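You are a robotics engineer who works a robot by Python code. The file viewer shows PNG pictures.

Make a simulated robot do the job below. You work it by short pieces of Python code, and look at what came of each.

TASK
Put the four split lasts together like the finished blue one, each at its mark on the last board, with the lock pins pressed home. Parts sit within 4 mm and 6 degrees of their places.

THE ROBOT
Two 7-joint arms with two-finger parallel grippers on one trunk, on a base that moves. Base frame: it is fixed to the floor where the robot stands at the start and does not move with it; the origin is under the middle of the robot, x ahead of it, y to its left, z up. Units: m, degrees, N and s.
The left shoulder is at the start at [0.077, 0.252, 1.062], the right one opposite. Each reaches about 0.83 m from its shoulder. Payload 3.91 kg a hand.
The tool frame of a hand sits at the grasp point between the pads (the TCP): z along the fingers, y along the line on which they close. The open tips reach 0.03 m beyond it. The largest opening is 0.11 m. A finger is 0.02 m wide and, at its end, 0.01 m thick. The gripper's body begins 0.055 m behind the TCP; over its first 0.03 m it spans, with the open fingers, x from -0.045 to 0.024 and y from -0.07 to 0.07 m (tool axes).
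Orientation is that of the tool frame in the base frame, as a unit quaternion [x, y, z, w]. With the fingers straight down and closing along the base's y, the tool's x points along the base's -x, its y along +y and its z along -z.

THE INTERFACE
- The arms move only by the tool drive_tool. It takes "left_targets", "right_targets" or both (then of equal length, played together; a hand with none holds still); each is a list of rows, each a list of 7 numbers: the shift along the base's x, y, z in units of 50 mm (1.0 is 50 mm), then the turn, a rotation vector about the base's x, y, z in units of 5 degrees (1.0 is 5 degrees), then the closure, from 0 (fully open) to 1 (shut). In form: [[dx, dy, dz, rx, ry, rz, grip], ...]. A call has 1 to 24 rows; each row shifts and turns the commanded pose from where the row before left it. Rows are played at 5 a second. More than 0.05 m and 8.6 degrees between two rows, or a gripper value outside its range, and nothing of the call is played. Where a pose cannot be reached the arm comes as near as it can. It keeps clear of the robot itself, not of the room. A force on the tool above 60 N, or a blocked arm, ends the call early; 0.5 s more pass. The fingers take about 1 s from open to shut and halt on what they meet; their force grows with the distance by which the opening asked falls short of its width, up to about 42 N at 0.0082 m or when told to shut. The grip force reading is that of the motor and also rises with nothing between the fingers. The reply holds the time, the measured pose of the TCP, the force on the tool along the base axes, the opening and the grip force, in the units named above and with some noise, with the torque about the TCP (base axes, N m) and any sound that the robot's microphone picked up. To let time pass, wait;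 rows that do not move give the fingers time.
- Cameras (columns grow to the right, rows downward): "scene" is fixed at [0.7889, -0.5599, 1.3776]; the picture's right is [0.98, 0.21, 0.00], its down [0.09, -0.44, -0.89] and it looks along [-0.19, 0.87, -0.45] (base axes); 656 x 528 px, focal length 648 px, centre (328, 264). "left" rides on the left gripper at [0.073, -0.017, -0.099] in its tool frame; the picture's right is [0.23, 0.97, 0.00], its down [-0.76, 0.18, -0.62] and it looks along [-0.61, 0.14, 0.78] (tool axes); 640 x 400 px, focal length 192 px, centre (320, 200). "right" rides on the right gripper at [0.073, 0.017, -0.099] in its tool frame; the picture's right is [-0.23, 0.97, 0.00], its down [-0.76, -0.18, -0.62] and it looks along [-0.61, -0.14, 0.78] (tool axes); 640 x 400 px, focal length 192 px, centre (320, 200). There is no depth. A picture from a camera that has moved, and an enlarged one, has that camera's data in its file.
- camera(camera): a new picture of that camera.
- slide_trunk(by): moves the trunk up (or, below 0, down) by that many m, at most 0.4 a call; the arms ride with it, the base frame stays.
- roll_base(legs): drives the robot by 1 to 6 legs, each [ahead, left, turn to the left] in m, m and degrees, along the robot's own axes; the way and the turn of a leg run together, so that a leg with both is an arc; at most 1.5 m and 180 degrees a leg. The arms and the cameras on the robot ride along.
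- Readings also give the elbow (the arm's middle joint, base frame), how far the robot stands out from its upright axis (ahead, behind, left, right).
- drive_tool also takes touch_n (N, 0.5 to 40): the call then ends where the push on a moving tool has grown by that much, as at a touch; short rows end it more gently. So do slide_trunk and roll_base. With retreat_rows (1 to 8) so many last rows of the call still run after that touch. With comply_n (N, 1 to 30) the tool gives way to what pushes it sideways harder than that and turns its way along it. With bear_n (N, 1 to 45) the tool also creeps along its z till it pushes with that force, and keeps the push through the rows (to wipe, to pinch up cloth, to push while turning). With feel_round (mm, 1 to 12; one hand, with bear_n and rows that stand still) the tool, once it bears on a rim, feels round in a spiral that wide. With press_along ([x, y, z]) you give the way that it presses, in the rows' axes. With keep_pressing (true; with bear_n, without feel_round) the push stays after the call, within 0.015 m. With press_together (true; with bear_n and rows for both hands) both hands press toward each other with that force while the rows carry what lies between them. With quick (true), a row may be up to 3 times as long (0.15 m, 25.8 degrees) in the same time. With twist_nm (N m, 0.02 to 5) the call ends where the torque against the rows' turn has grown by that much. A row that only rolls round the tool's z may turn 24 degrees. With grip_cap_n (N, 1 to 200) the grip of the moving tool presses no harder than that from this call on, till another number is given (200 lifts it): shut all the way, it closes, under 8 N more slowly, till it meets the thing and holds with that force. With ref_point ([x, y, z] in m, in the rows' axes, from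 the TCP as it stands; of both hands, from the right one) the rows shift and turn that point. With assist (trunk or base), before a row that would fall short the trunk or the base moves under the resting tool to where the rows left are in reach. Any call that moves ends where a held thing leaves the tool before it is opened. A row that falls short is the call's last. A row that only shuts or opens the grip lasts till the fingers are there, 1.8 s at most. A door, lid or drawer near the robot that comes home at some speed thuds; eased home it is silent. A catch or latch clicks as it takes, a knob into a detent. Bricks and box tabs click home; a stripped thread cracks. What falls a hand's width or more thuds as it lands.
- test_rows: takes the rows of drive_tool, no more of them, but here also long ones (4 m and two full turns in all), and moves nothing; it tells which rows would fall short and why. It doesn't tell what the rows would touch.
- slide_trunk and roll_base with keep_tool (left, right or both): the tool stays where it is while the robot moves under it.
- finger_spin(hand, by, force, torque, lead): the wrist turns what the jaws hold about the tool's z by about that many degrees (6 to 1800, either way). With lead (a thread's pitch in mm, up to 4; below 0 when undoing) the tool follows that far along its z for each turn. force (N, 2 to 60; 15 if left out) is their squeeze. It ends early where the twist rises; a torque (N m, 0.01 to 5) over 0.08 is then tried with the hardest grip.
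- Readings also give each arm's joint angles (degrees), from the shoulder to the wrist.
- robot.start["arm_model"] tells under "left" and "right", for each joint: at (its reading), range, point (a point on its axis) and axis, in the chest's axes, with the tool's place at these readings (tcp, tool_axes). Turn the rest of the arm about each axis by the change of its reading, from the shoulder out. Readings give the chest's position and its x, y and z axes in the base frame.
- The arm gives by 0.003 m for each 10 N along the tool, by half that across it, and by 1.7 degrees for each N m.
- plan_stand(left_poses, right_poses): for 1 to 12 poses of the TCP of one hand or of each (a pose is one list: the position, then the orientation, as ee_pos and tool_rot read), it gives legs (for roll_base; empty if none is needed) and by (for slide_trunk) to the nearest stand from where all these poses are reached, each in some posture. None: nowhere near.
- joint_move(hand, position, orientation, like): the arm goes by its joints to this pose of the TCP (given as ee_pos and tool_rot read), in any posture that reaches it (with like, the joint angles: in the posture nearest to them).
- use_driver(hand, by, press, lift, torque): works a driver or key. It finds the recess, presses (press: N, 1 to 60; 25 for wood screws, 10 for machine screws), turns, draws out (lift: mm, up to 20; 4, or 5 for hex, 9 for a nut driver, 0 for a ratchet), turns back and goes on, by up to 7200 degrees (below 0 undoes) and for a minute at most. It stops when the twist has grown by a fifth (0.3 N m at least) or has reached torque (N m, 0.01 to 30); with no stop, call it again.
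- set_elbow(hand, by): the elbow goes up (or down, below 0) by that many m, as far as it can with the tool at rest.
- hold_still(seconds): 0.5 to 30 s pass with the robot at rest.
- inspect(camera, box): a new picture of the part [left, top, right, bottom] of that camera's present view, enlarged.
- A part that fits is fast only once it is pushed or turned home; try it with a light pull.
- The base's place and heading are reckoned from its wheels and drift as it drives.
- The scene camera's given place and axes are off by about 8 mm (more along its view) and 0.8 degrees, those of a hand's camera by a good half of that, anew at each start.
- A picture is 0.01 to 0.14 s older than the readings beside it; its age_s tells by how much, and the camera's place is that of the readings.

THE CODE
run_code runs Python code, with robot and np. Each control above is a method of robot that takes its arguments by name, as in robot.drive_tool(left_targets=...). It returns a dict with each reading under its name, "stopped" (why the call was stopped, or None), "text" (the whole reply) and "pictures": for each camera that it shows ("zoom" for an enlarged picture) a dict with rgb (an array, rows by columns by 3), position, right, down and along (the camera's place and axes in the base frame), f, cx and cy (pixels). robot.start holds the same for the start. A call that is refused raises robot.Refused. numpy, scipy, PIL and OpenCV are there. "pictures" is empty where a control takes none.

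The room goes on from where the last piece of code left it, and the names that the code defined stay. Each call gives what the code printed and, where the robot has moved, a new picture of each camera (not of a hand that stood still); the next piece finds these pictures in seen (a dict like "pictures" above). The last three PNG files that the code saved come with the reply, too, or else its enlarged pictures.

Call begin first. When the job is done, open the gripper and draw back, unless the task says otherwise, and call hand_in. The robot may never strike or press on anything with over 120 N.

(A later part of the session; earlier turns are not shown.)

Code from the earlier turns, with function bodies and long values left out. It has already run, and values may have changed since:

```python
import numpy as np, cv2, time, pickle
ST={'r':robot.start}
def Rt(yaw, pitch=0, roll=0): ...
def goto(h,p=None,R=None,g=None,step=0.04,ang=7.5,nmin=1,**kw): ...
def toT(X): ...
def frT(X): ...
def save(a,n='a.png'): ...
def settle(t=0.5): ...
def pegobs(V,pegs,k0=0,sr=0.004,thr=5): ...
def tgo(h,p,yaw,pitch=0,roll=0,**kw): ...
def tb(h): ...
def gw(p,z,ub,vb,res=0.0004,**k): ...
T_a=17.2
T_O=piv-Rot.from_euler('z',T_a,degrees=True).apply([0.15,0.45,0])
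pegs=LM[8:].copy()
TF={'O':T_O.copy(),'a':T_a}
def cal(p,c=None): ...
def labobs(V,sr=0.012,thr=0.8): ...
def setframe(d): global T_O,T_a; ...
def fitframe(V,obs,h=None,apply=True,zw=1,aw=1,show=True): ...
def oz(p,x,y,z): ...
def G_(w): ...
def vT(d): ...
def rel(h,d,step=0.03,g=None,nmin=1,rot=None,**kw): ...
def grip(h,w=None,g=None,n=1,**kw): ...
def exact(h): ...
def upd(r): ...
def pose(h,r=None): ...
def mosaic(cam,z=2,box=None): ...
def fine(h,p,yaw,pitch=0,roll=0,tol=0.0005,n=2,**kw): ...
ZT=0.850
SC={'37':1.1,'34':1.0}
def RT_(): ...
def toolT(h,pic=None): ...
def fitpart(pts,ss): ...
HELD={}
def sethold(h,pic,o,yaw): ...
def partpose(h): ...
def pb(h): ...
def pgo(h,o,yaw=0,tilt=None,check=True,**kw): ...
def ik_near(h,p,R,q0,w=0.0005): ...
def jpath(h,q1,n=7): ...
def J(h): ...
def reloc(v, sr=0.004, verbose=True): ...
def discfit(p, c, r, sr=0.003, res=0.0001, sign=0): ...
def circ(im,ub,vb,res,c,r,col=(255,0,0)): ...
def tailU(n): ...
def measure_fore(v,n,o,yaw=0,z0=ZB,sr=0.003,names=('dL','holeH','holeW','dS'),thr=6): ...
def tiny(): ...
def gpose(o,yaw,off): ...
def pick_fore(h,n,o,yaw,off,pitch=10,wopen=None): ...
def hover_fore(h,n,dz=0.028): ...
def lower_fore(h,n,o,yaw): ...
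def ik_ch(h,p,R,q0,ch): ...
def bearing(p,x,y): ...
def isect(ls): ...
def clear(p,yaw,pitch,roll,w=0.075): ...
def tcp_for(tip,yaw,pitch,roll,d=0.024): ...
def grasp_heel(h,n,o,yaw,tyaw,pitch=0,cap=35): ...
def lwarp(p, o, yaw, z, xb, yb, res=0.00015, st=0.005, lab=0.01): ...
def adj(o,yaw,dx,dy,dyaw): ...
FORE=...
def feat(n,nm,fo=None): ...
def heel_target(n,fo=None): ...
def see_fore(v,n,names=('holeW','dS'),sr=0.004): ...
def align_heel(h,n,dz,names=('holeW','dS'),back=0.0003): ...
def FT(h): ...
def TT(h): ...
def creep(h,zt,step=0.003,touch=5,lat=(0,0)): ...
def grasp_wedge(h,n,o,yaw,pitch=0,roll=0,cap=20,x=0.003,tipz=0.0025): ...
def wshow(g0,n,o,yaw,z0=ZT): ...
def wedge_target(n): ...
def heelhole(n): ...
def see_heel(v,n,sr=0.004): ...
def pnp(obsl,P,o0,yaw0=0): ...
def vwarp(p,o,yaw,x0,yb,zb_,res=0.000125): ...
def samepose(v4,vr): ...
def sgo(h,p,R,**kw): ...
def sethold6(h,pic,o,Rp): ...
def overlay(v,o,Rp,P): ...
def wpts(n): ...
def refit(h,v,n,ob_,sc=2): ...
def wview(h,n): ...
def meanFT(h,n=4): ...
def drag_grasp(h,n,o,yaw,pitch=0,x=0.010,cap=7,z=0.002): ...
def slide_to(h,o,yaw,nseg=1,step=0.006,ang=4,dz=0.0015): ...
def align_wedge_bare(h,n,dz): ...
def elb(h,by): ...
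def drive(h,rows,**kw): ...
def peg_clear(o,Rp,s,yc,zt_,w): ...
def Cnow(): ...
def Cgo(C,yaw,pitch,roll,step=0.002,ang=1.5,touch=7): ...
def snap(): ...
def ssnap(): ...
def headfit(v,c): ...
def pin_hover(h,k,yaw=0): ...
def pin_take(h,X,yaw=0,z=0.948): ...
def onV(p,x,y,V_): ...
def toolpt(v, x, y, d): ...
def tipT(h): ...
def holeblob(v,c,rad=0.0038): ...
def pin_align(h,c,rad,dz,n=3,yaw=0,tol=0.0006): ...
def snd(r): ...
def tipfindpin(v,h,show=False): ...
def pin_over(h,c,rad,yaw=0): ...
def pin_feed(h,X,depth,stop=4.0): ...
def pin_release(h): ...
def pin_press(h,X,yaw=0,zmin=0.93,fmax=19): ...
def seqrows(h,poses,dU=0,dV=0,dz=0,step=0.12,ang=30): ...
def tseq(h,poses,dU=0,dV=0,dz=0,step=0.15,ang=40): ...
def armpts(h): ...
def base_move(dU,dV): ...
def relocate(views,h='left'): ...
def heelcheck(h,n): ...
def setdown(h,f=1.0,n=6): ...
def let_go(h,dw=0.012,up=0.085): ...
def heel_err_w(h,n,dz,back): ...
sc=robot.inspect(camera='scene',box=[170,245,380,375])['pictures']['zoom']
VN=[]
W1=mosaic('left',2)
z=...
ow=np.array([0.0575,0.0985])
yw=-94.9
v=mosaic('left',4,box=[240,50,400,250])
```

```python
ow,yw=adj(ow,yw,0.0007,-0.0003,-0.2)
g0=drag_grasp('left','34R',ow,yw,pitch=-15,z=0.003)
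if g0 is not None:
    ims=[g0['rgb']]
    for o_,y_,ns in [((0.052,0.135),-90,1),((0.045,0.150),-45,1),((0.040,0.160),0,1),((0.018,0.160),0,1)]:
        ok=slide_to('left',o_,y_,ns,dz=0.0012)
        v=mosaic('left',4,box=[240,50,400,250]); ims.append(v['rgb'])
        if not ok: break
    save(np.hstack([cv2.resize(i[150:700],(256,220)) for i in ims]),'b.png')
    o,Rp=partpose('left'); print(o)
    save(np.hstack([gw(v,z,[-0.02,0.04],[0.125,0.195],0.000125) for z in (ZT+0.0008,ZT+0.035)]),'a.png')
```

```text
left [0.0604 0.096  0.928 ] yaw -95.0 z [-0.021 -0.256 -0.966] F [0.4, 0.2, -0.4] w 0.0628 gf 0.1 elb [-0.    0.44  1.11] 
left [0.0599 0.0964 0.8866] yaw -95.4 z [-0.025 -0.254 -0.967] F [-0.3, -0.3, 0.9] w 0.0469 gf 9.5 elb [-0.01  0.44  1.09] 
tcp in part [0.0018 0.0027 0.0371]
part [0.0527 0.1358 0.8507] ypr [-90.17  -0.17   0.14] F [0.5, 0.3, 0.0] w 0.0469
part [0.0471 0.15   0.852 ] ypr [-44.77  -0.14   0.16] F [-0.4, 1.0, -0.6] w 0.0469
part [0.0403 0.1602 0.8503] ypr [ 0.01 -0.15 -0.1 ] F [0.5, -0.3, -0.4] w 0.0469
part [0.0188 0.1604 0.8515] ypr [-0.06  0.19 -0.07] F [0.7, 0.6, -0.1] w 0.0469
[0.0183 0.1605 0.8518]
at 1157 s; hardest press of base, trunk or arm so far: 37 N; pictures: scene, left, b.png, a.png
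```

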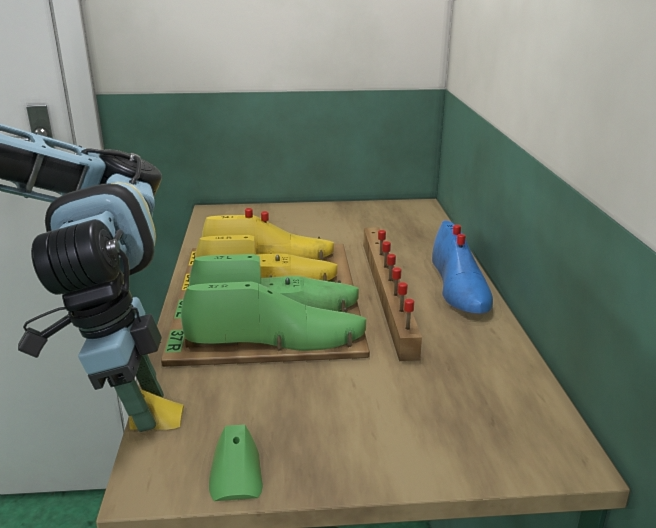

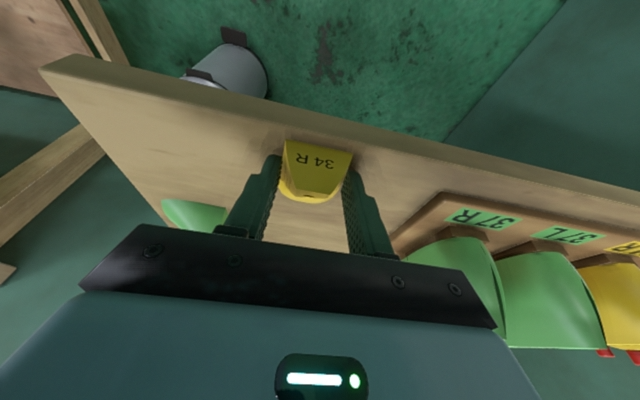

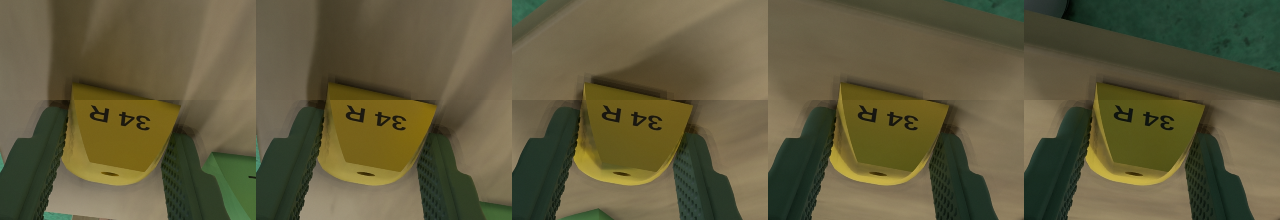

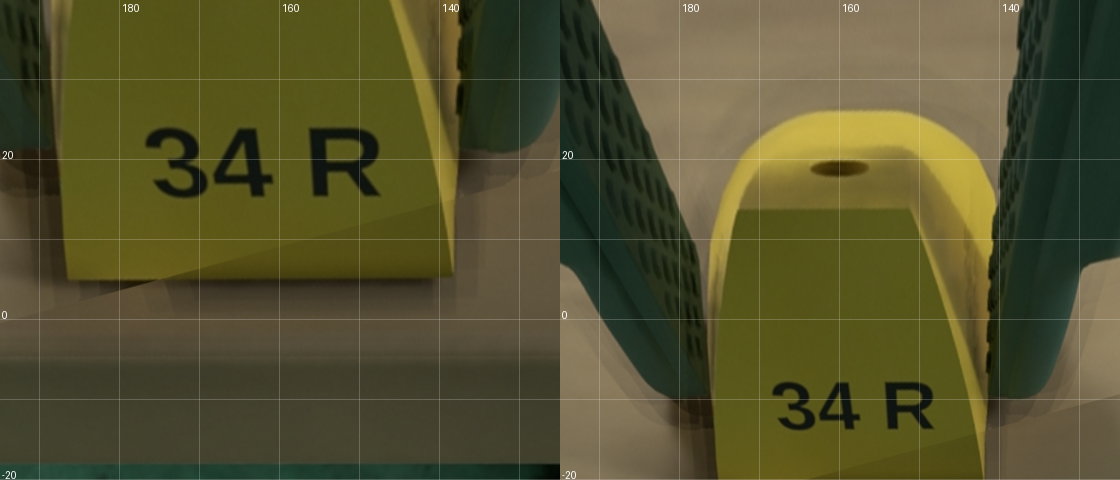

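```python
ok=slide_to('left',(-0.0048,0.160),0,1,step=0.003,dz=0.0012); settle()
v=mosaic('left',4,box=[240,50,400,250]); print(partpose('left')[0])
save(gw(v,ZT+0.0008,[-0.03,0.02],[0.115,0.215],0.000125),'a.png')
```

```text
part [-0.0054  0.1598  0.8506] ypr [-0.08  0.23 -0.1 ] F [1.0, 0.5, -1.3] w 0.0469
[-0.0055  0.1604  0.8508]
at 1160 s; hardest press of base, trunk or arm so far: 37 N; pictures: scene, left, a.png
```

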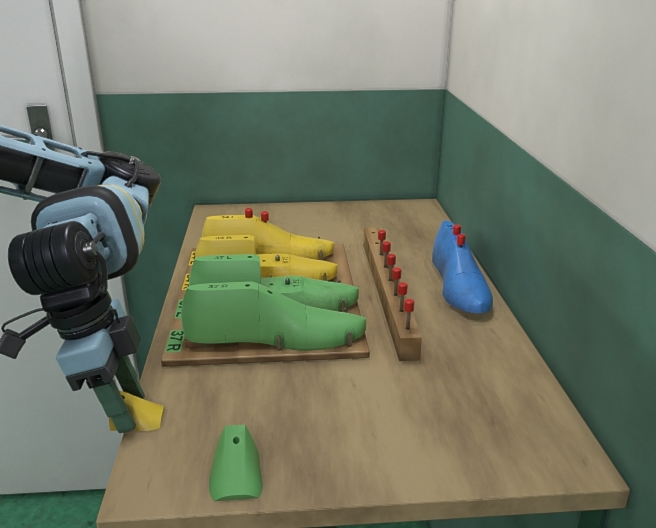

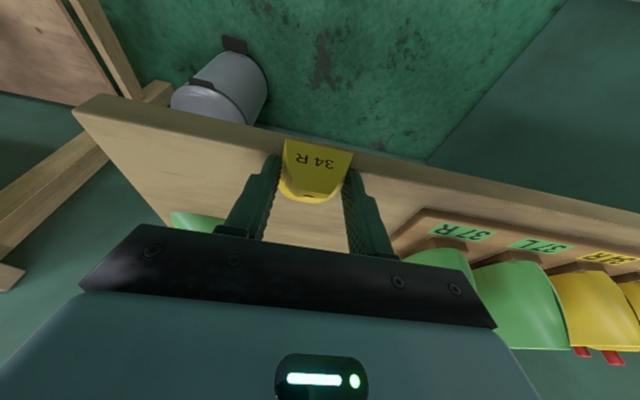

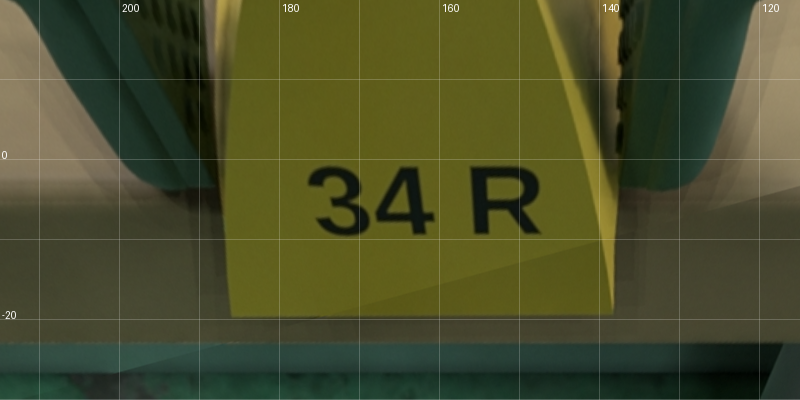

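```python
def wedge_regrip(h,n,ow,edge,dzt=0.0008):
    k=SC[n[:2]]; sg=1 if n[2]=='R' else -1; w0=ST['r'][h+'_gripper_width']
    grip(h,w0+0.005,n=2); grip(h,0.066*k,n=2); settle()
    rel(h,[0,0,0.006],step=0.003)
    y=ow[1]+sg*0.0024*k
    r=tgo(h,(edge-0.012,y,0.895),0,0,step=0.006,ang=4,touch_n=3); settle()
    v=mosaic(h,4,box=[240,50,400,250]); save(gw(v,ZT+dzt,[-0.035,0.015],[y-0.05,y+0.05],0.000125),'a.png'); return v
v=wedge_regrip('left','34R',(-0.0053,0.160),-0.006)
sc=robot.inspect(camera='scene',box=[70,360,190,456])['pictures']['zoom']; save(sc['rgb'],'b.png')
```

```text
left [-0.0182  0.1614  0.8953] yaw -0.0 z [-0.003  0.006 -1.   ] F [0.3, 0.6, -0.7] w 0.066 gf 0.1 elb [-0.05  0.47  1.04]
at 1164 s; hardest press of base, trunk or arm so far: 37 N; pictures: scene, left, a.png, b.png
```

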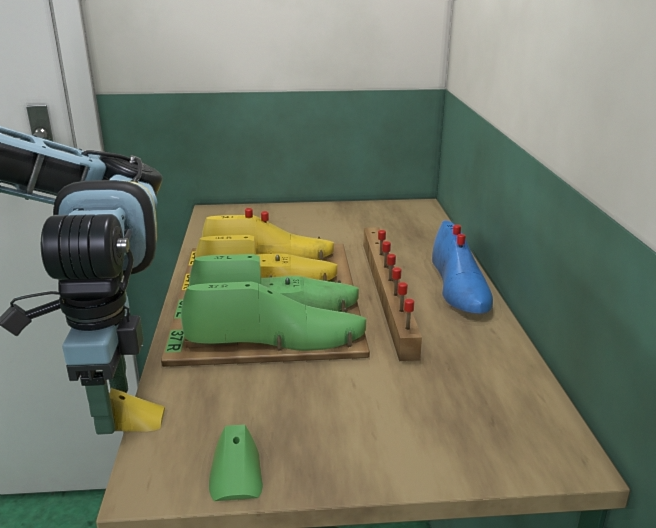

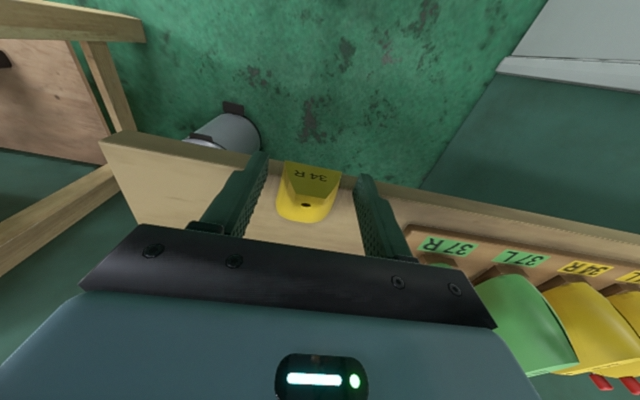

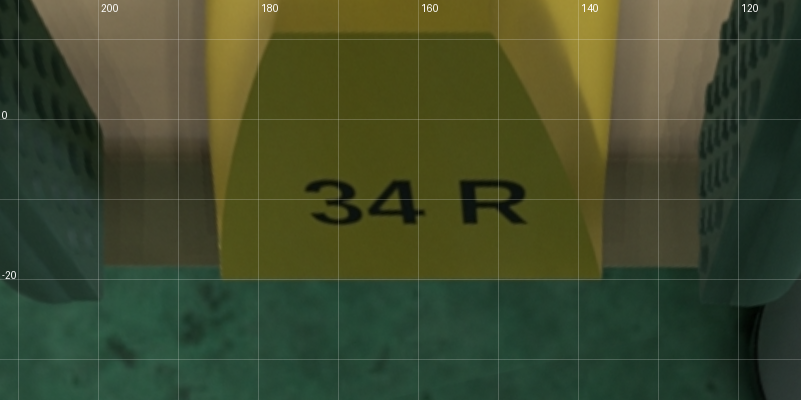

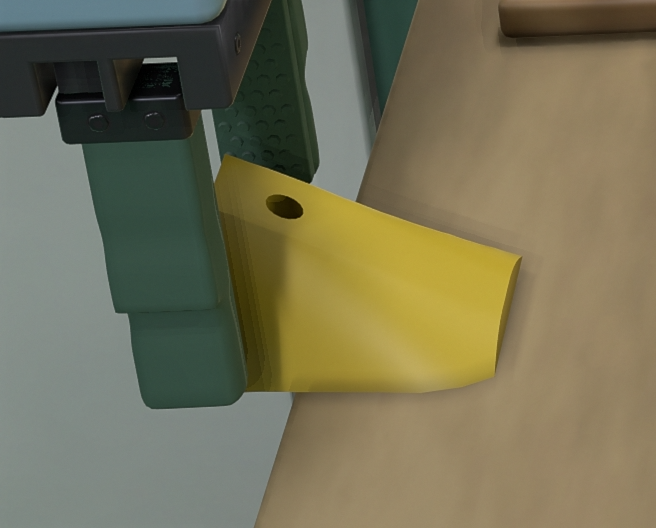

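```python
def wedge_pinch(h,n,u,y,z=0.8811):
    r=goto(h,frT([u,y,z+0.003]),Rt(T_a),step=0.002,touch_n=3)
    if r['stopped']: return None
    r=goto(h,frT([u,y,z]),Rt(T_a),step=0.001,touch_n=3); settle(); tb(h)
    if r['stopped']: return None
    k=SC[n[:2]]; grip(h,0.056*k); grip(h,g=1.0,grip_cap_n=22); grip(h,g=1.0,n=4); settle(); tb(h)
    return mosaic(h,4,box=[240,50,400,250])
g0=wedge_pinch('left','34R',-0.0172,0.1612)
if g0 is not None:
    sethold('left',g0,[-0.0058,0.1587,ZT+0.0008],0)
    r=rel('left',[-0.001,0,0.012],step=0.002,touch_n=6); settle(); tb('left')
    g1=mosaic('left',4,box=[240,50,400,250]); o,Rp=partpose('left')
    save(np.hstack([g0['rgb'][250:700],overlay(g1,o,Rp,wpts('34R'))[250:700]]),'a.png')
    sc=robot.inspect(camera='scene',box=[70,360,190,456])['pictures']['zoom']; save(sc['rgb'],'b.png')
```

```text
left [-0.017   0.1605  0.8817] yaw -0.1 z [-0.003 -0.002 -1.   ] F [-0.3, 0.0, 0.2] w 0.066 gf 0.1 elb [-0.05  0.47  1.04] 
left [-0.0173  0.1607  0.8816] yaw -0.0 z [ 0.006 -0.005 -1.   ] F [-0.4, -1.0, 0.7] w 0.047 gf 19.9 elb [-0.04  0.46  1.04] 
tcp in part [-0.0119  0.0022  0.0308]
left [-0.0174  0.1611  0.8938] yaw 0.0 z [ 0.004 -0.004 -1.   ] F [-0.3, 0.2, -0.5] w 0.047 gf 19.9 elb [-0.05  0.47  1.04] 
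br [171.8 472.5]; bl [421.4 523.7]; tr [216.8 633.4]; tl [348.4 656.7]; hole [261.8 676.8]; fr [149.9 693.7]; fl [319.6 721.5];
at 1173 s; hardest press of base, trunk or arm so far: 37 N; pictures: scene, left, a.png, b.png
```

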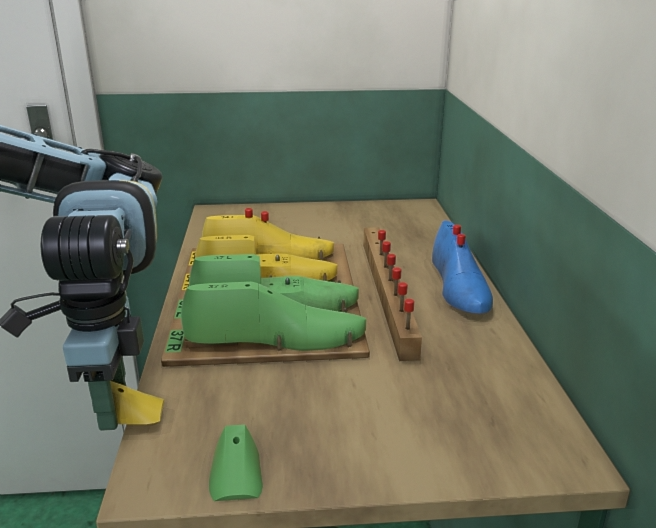

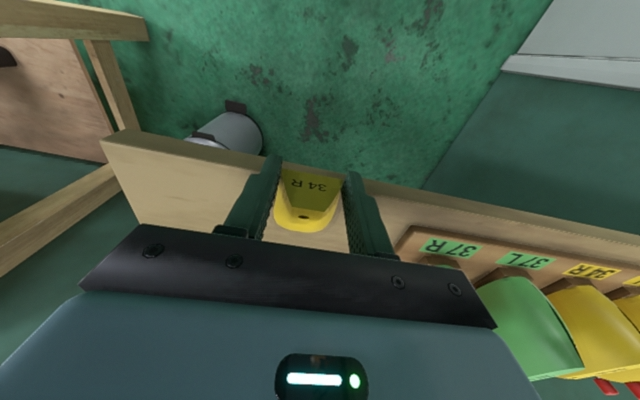

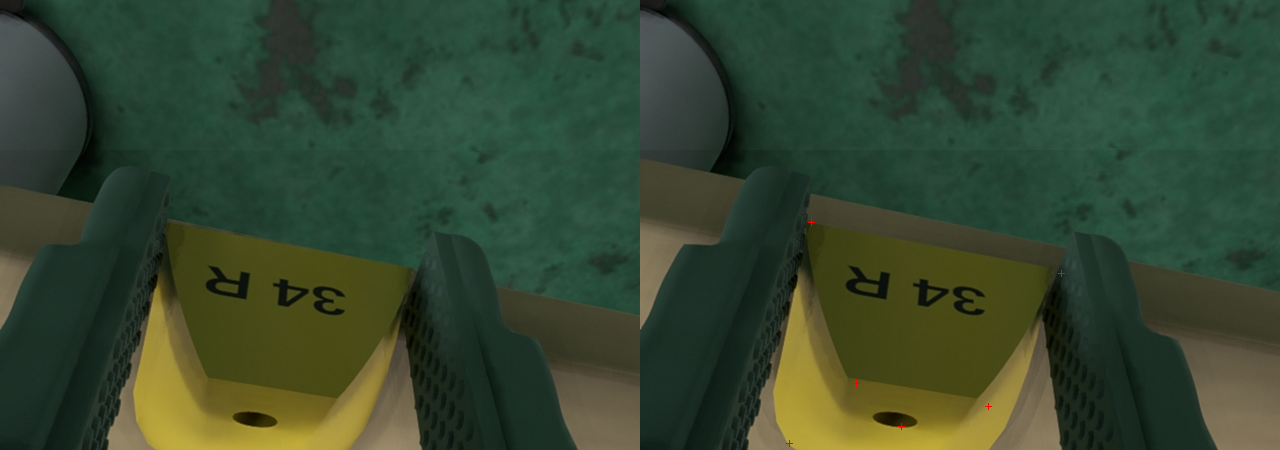

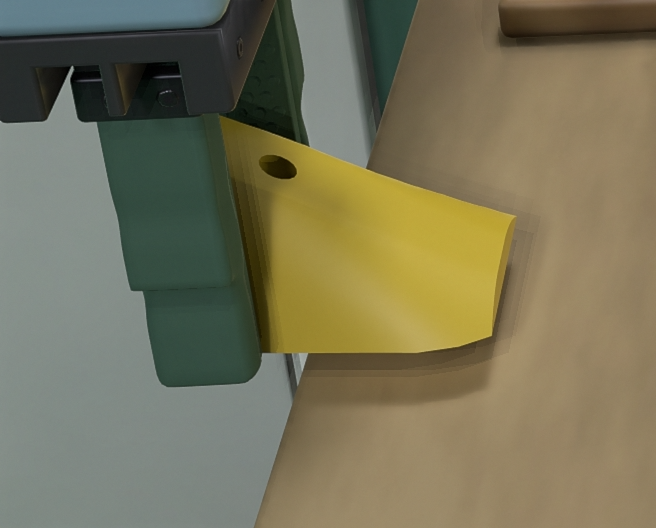

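```python
r=rel('left',[0.0,0,0.01],step=0.005); r=rel('left',[0.06,0,0.0],step=0.01); settle(); tb('left')
g1=mosaic('left',4,box=[240,50,400,250])
def crop2(g,x0=130,y0=440,w=320,h=270,s=3):
    im=cv2.resize(g['rgb'][y0:y0+h,x0:x0+w],None,fx=s,fy=s,interpolation=cv2.INTER_CUBIC); im=np.clip(im.astype('f')*1.5,0,255).astype('u1'); return im
save(crop2(g1),'a.png')
```

```text
left [0.0423 0.1606 0.9042] yaw -0.1 z [ 0.005 -0.003 -1.   ] F [0.4, -0.1, -0.5] w 0.047 gf 20.8 elb [-0.03  0.46  1.06]
at 1176 s; hardest press of base, trunk or arm so far: 37 N; pictures: scene, left, a.png
```

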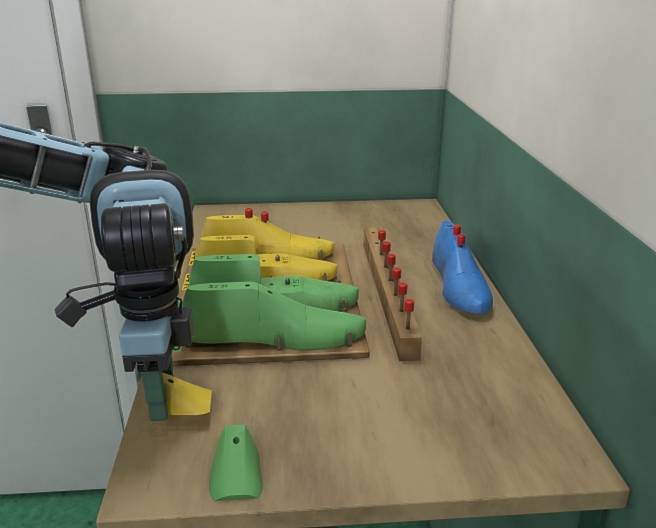

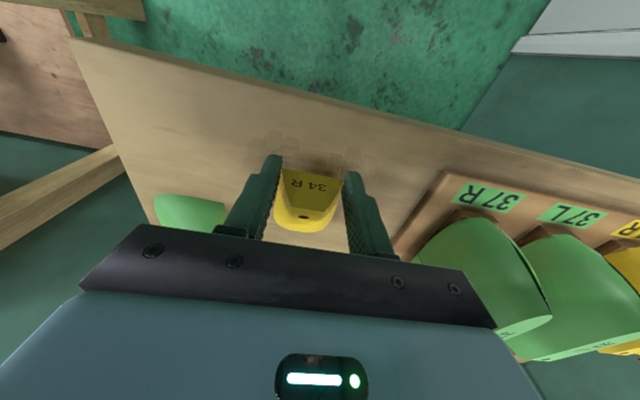

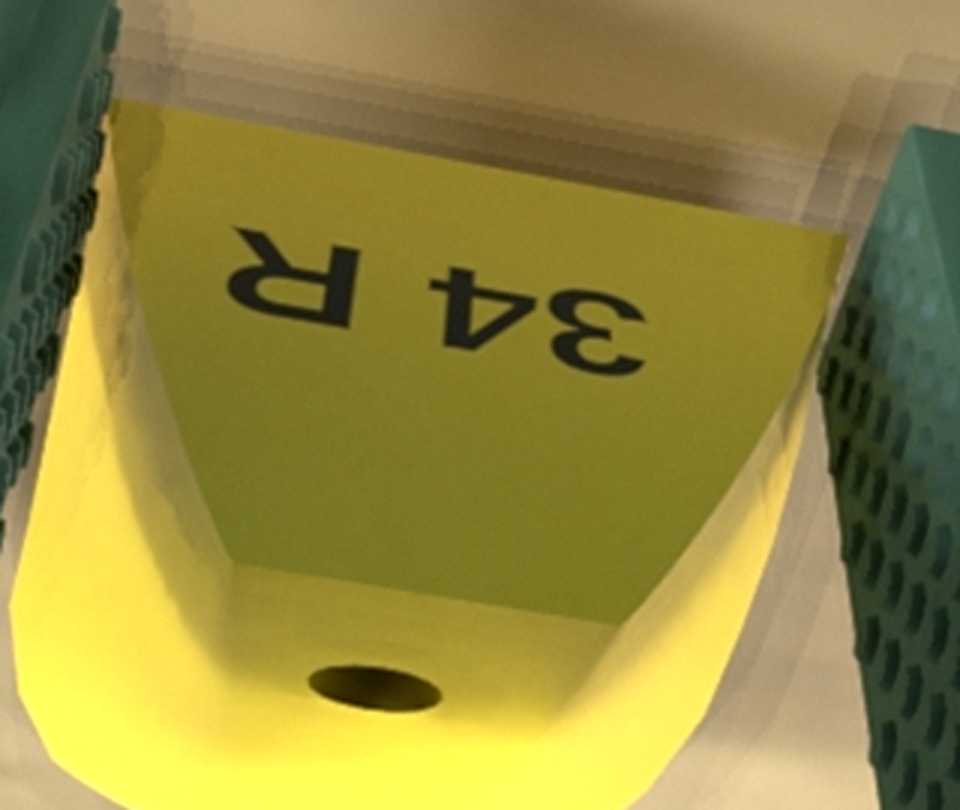

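```python
def cobs(d,x0=130,y0=440,s=3): return {a:(x0+b[0]/s,y0+b[1]/s) for a,b in d.items()}
refit('left',g1,'34R',cobs(dict(br=(107,97),bl=(847,237),tr=(234,562),tl=(618,626),hole=(375,689))),sc=1)
HELD['leftpic']=g1; pb('left')
r=rel('left',[0.02,0,0.135],step=0.015); tb('left')
tg=wedge_target('34R'); print(tg)
r=pgo('left',[0.13,0.33,1.01],0,step=0.02); tb('left')
r=pgo('left',[tg[0]+0.008,tg[1],1.01],FORE['34R'][1],step=0.02); tb('left')
r=pgo('left',tg+[0.008,0,0.055],FORE['34R'][1],step=0.008,touch_n=4); settle(); tb('left'); print(J('left'))
g2=mosaic('left',4,box=[240,50,400,250]); save(np.hstack([g1['rgb'],g2['rgb']]),'b.png')
e=wview('left','34R')
```

```text
change mm [ 0.9435 -1.1154 -1.7648] deg [ 1.1031 -0.4528  0.1893] res px [-0.5 -0.3  0.6  0.1 -0.9 -0.4  1.4 -0.2 -0.6  1.3]
tcp in part [-0.0126  0.0037  0.0326] [-1.1195  0.1633 -0.4853]
part [0.055  0.1574 0.8716] ypr [ 1.06 -0.45  0.29] F [0.4, -0.1, -0.5] w 0.047
left [0.0619 0.1608 1.0386] yaw -0.0 z [ 0.004 -0.003 -1.   ] F [-0.1, 0.3, -0.3] w 0.047 gf 19.9 elb [-0.    0.46  1.17] 
[0.1608 0.5062 0.8965]
part [0.1305 0.3307 1.0115] ypr [0.1  0.14 0.19] F [0.1, -0.5, -0.7] w 0.047
left [0.118  0.3342 1.0441] yaw -1.0 z [-0.006 -0.005 -1.   ] F [0.1, -0.5, -0.7] w 0.047 gf 20.2 elb [-0.09  0.56  1.17] 
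part [0.1662 0.5061 1.0081] ypr [-0.07 -0.28 -0.01] F [0.1, 0.4, -0.6] w 0.047
left [0.1535 0.5098 1.0406] yaw -1.2 z [ 0.002 -0.009 -1.   ] F [0.1, 0.4, -0.6] w 0.047 gf 19.8 elb [-0.14  0.59  1.18] 
part [0.1703 0.507  0.952 ] ypr [-0.06  0.28 -0.05] F [-0.2, -0.1, -0.8] w 0.047
left [0.158  0.5105 0.9846] yaw -1.2 z [-0.008 -0.009 -1.   ] F [0.1, 0.3, -0.3] w 0.047 gf 20.3 elb [-0.14  0.59  1.16] 
[97.6, 66.5, -73.9, 88.0, 85.0, -93.5, 19.7]
   heel hole [-0.2 -0.7  0. ] 9.2 0.0038
err [ -9.5  -1.2 -55.3] [-0.09  0.27 -0.04] 0.047
at 1186 s; hardest press of base, trunk or arm so far: 37 N; pictures: scene, left, b.png, a.png
```

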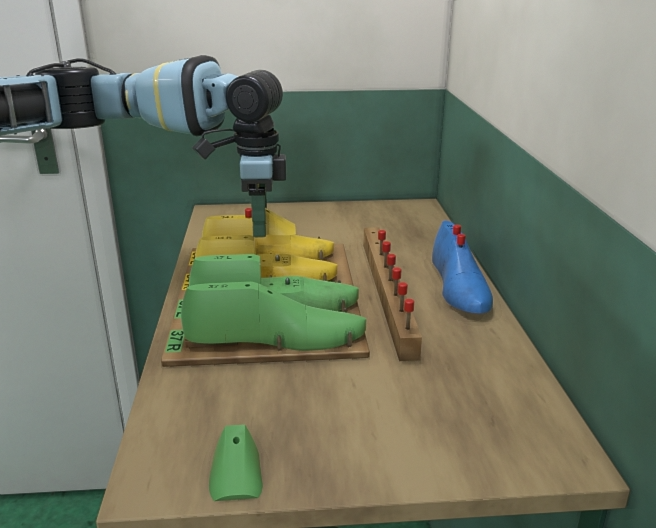

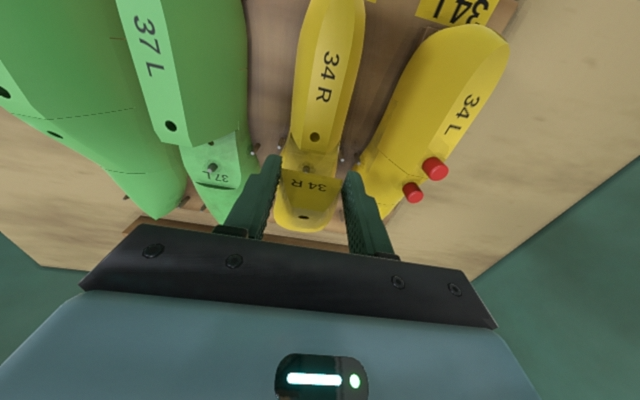

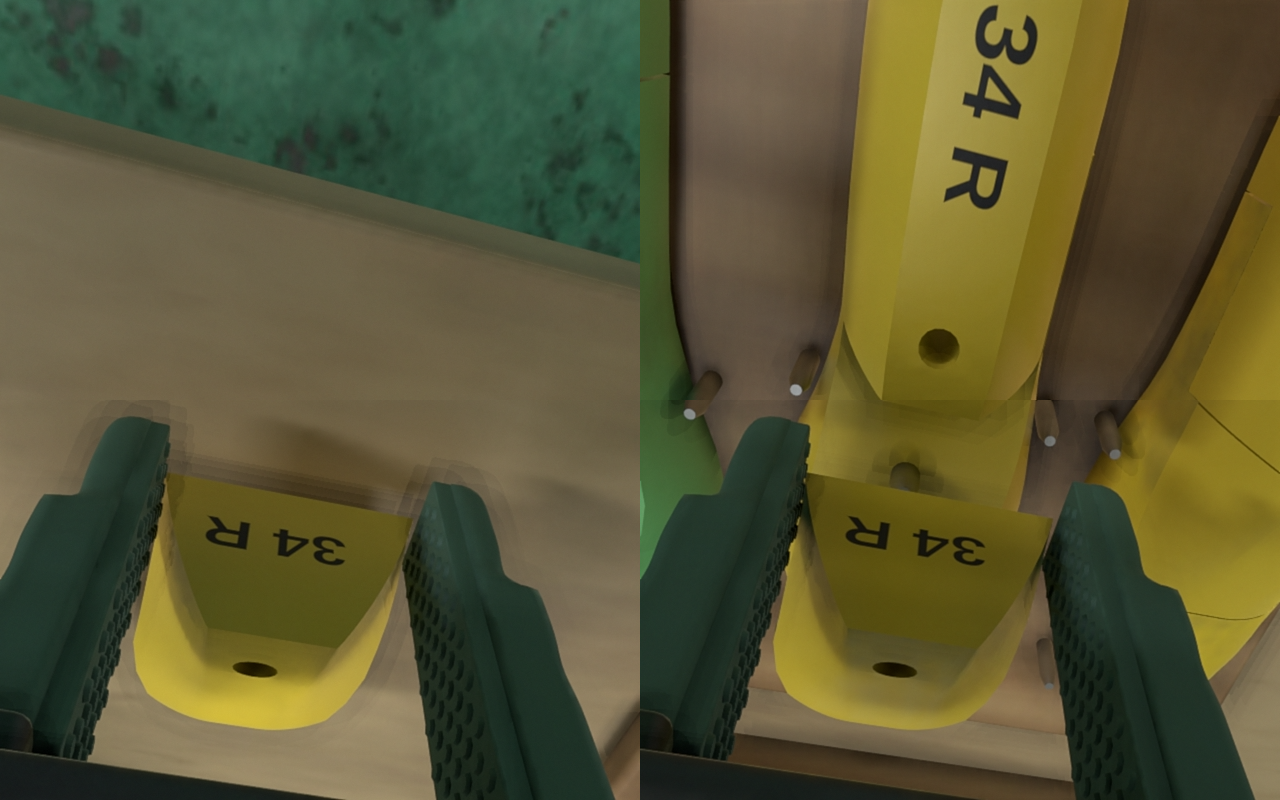

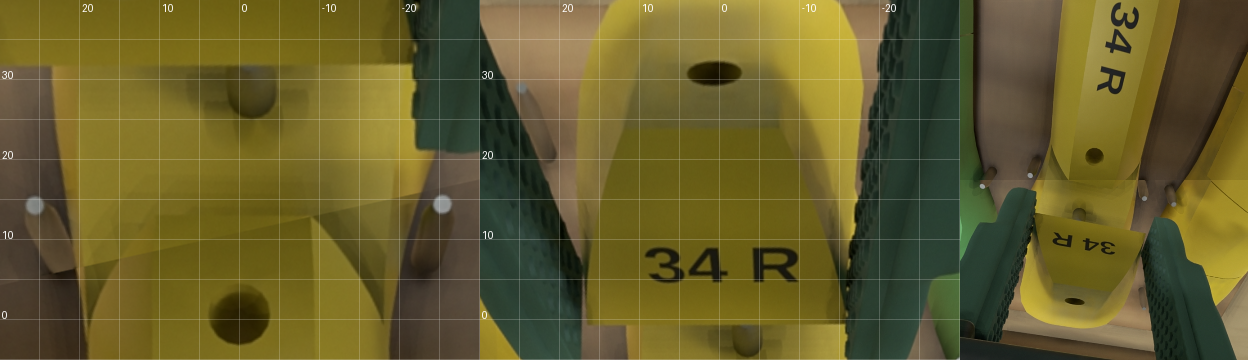

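```python
r=rel('left',[e[0]+0.005,e[1],e[2]+0.045],step=0.002,touch_n=3); settle()
e=wview('left','34R')
r=rel('left',[e[0]+0.004,e[1],e[2]+0.019],step=0.002,touch_n=3); settle(); print(FT('left'))
e=wview('left','34R')
r=rel('left',[e[0]+0.0012,e[1],e[2]+0.019],step=0.001,touch_n=3); settle(); print(FT('left'))
e=wview('left','34R')
g2=mosaic('left',4,box=[240,50,400,250]); save(crop2(g2,130,380,320,320),'b.png')
sc=robot.inspect(camera='scene',box=[215,200,325,290])['pictures']['zoom']; save(sc['rgb'],'c.png')
```

```text
heel hole [-0.3 -0.7  0. ] 9.3 0.003344
err [ -5.1  -0.3 -45. ] [-0.04  0.29 -0.03] 0.047
[-0.5  0.7  0.6]
   heel hole [-0.2 -0.5  0. ] 9.2 0.0038
err [ -3.8  -0.6 -18.1] [-0.03  0.28  0.02] 0.047
[-0.5 -0.3 -1.2]
   heel hole [ 0.7 -1.   0. ] 9.4 0.0038
err [ -1.1  -0.6 -19.6] [-0.05  0.24 -0.05] 0.047
at 1193 s; hardest press of base, trunk or arm so far: 37 N; pictures: scene, left, a.png, b.png, c.png
```

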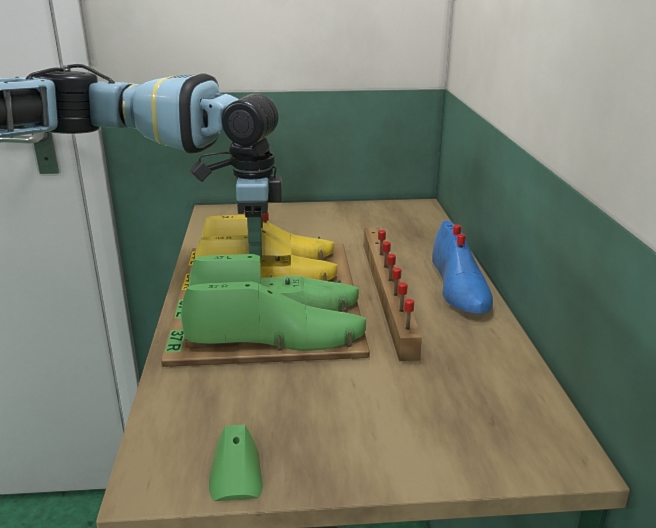

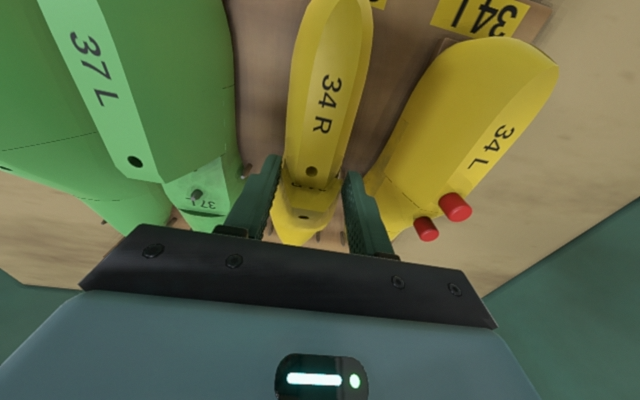

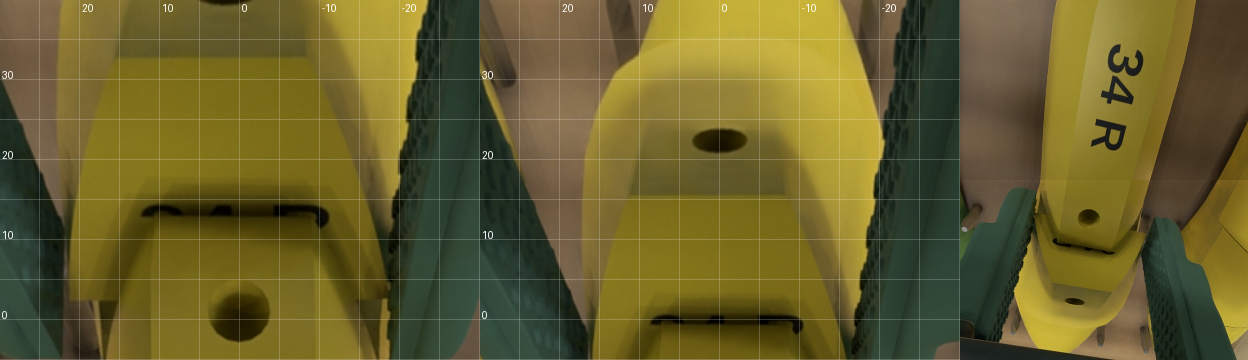

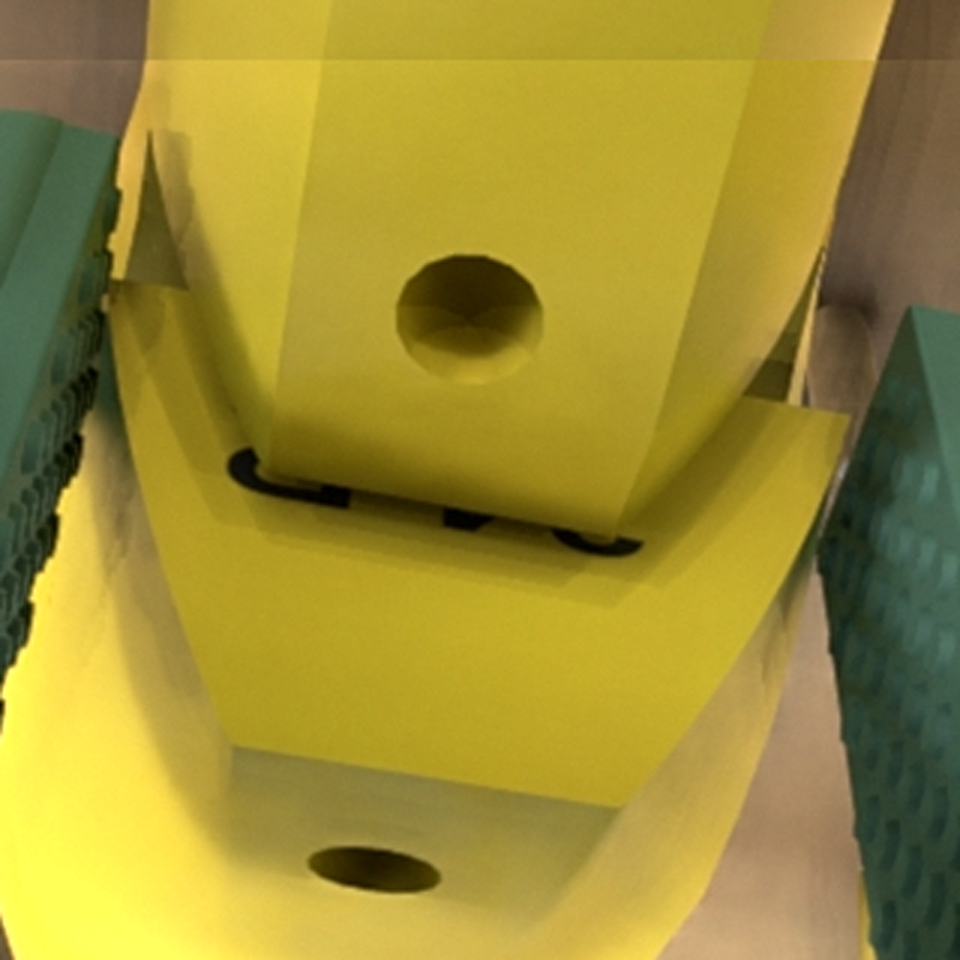

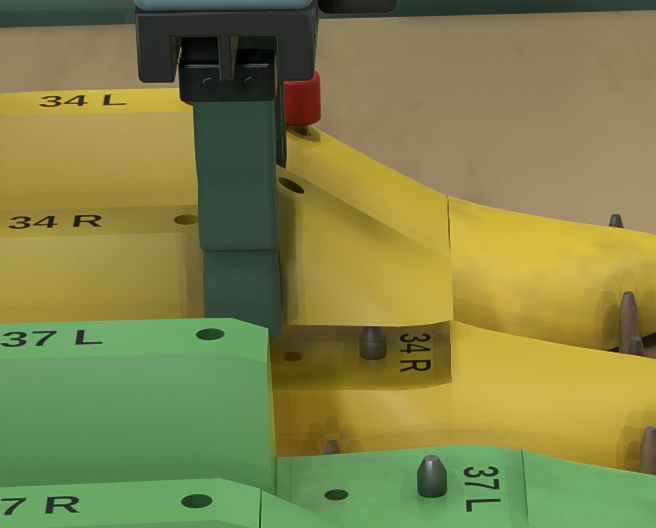

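```python
r=rel('left',[-0.0013,-0.0004,-0.002],step=0.0008,touch_n=3); settle(); print(FT('left'))
e=wview('left','34R')
sc=robot.inspect(camera='scene',box=[215,200,325,290])['pictures']['zoom']; s0=sc['rgb'][200:420,250:520]
ok=creep('left',wedge_target('34R')[2]+0.003,step=0.002,touch=3,lat=(float(np.clip(e[0],-0.0008,0.0008))*0.7,e[1]*0.7)); print(ok)
e=wview('left','34R')
sc=robot.inspect(camera='scene',box=[215,200,325,290])['pictures']['zoom']; save(cv2.resize(np.hstack([s0,sc['rgb'][200:420,250:520]]),None,fx=2,fy=2,interpolation=cv2.INTER_CUBIC),'c.png')
```

```text
[ 0.2  0.7 -0.4]
   heel hole [-0.3 -1.   0. ] 9.1 0.0038
err [  0.5   0.3 -16.6] [-0.07  0.31 -0.03] 0.047
   [160.4 504.8 912.1] F [ 0.2  0.  -1.2] T [ 0.02  0.01 -0.02]
   [160.5 504.8 909.1] F [-0.2 -0.4 -0.8] T [-0.03  0.01  0.01]
   [160.2 504.7 907.6] F [ 0.6  0.3 -0.7] T [ 0.    0.01 -0.05]
   [160.8 504.2 905.8] F [-0.2  0.2 -0.4] T [-0.01 -0.01  0.01]
   [160.6 504.7 903. ] F [-0.5 -0.2 -0.5] T [0.01 0.01 0.01]
   [160.5 504.6 901. ] F [ 0.6 -0.8 -0.2] T [-0.03 -0.    0.01]
   [160.5 504.5 900.2] F [0.2 0.  0.1] T [0.02 0.03 0.  ]
   [160.5 504.8 898.9] F [-0.   0.6 -0.8] T [-0.05  0.01  0.01]
True
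   heel hole [-0.3 -0.7  0. ] 9.1 0.0038
err [ 0.2  0.6 -2.5] [-0.05  0.29 -0.02] 0.047
at 1201 s; hardest press of base, trunk or arm so far: 37 N; pictures: scene, left, a.png, c.png
```

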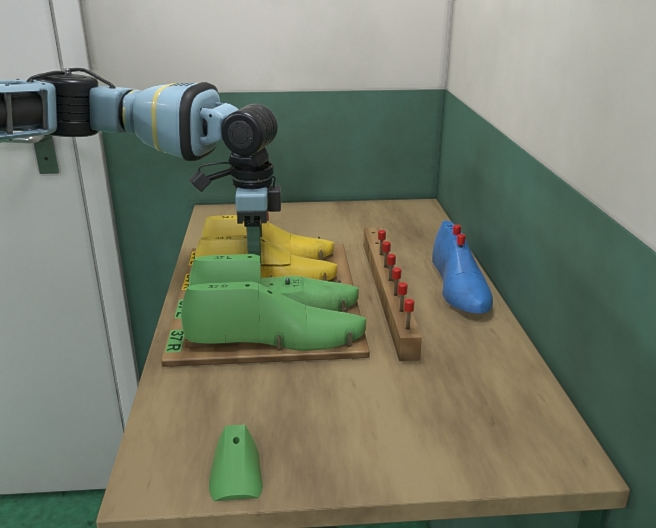

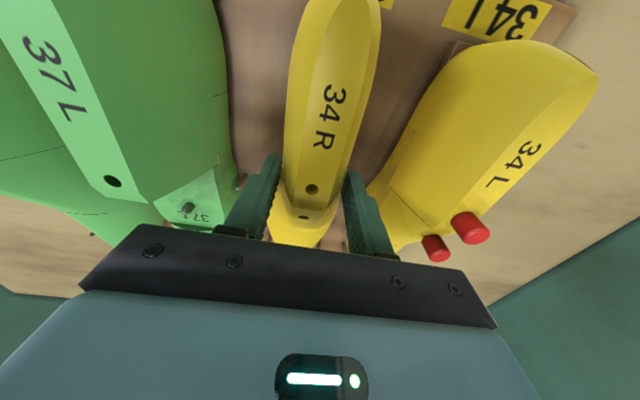

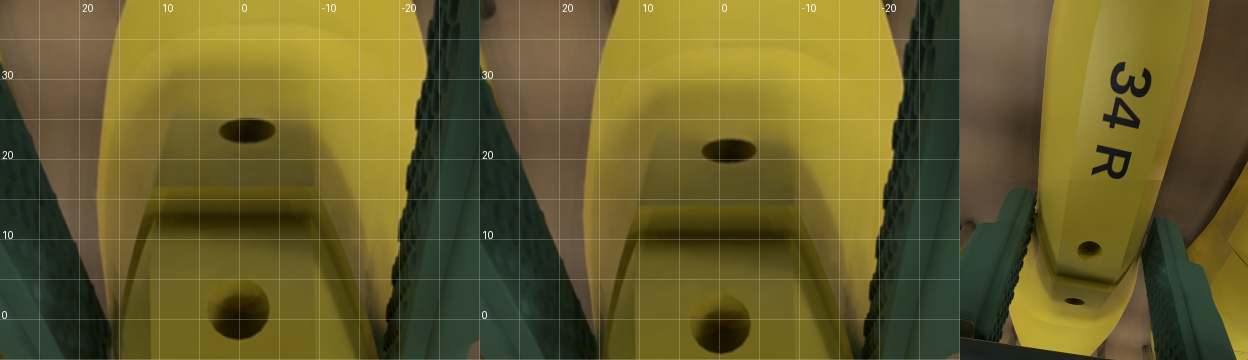

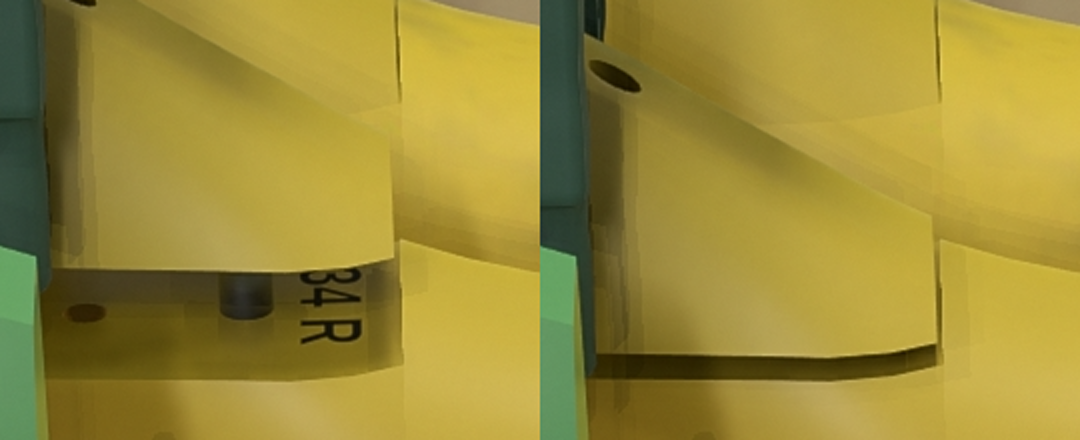

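```python
for i in range(3):
    r=rel('left',[0,0.0001,-0.0008],step=0.0008); settle(); print((partpose('left')[0]*1000).round(1),FT('left'))
    if FT('left')[2]>0.9 or abs(FT('left')[1])>2: break
r=let_go('left',dw=0.012,up=0.075); settle()
sc=robot.inspect(camera='scene',box=[215,200,325,290])['pictures']['zoom']; save(sc['rgb'],'c.png')
save(mosaic('left',4,box=[240,50,400,250])['rgb'][200:700],'a.png')
```

```text
[160.8 504.7 899.2] [ 0.4 -0.   0.2]
[160.9 505.2 898.2] [-0.1  0.1 -0.5]
[160.8 505.9 898.1] [-0.7  0.1  2. ]
  open [-1.  -1.3 -0.3]
at 1210 s; hardest press of base, trunk or arm so far: 37 N; pictures: scene, left, c.png, a.png
```

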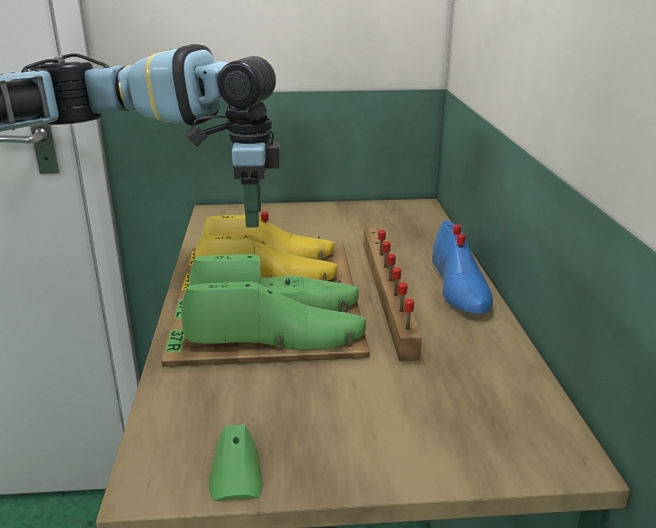

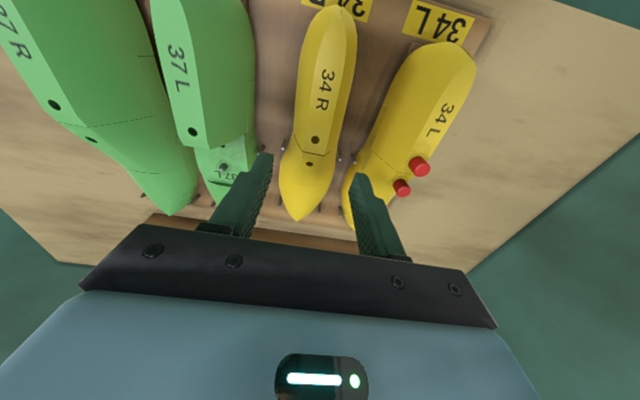

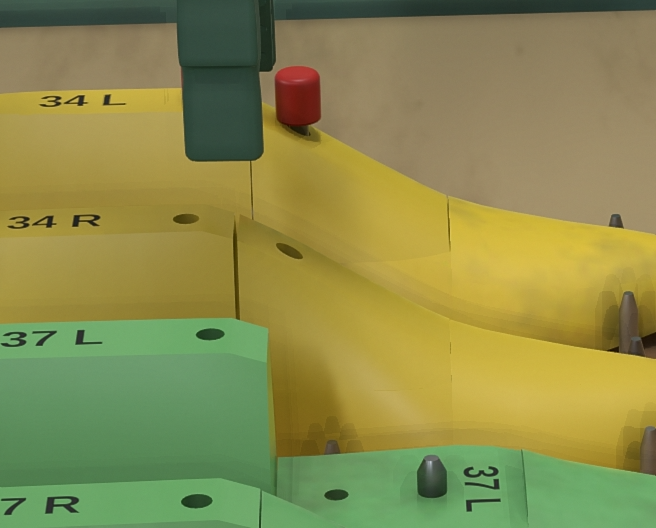

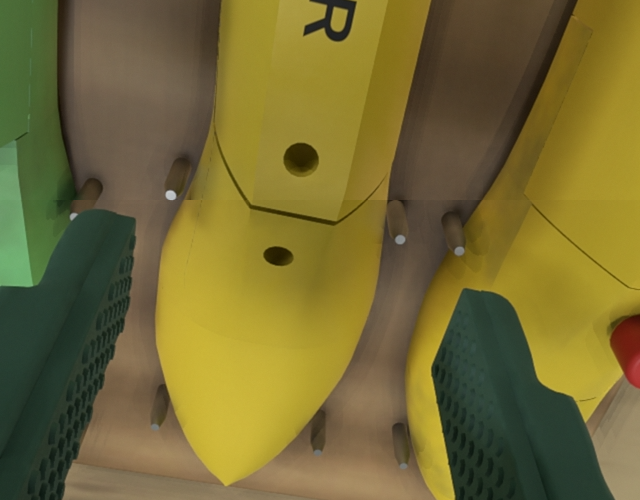

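```python
r=rel('left',[0,0,0.035],step=0.02); grip('left',0.072)
r=tgo('left',(0.14,0.20,1.04),-45,0,step=0.04)
ow=np.array([0.136,0.070]); yw=-88.9
r=tgo('left',(0.134,0.072,0.96),yw,-15,step=0.03); settle()
v=mosaic('left',4,box=[240,50,400,250]); wshow(v,'37L',ow,yw,ZT+0.0008)
```

```text
left [0.1395 0.1984 1.0408] yaw -44.7 z [-0.001 -0.003 -1.   ] F [0.2, -0.5, 0.2] w 0.0725 gf 0.0 elb [-0.01  0.46  1.17] 
left [0.135  0.0726 0.9601] yaw -89.2 z [ 0.001 -0.258 -0.966] F [-0.9, -0.5, 0.3] w 0.0725 gf 0.0 elb [0.01 0.4  1.11]
at 1216 s; hardest press of base, trunk or arm so far: 37 N; pictures: scene, left, a.png
```

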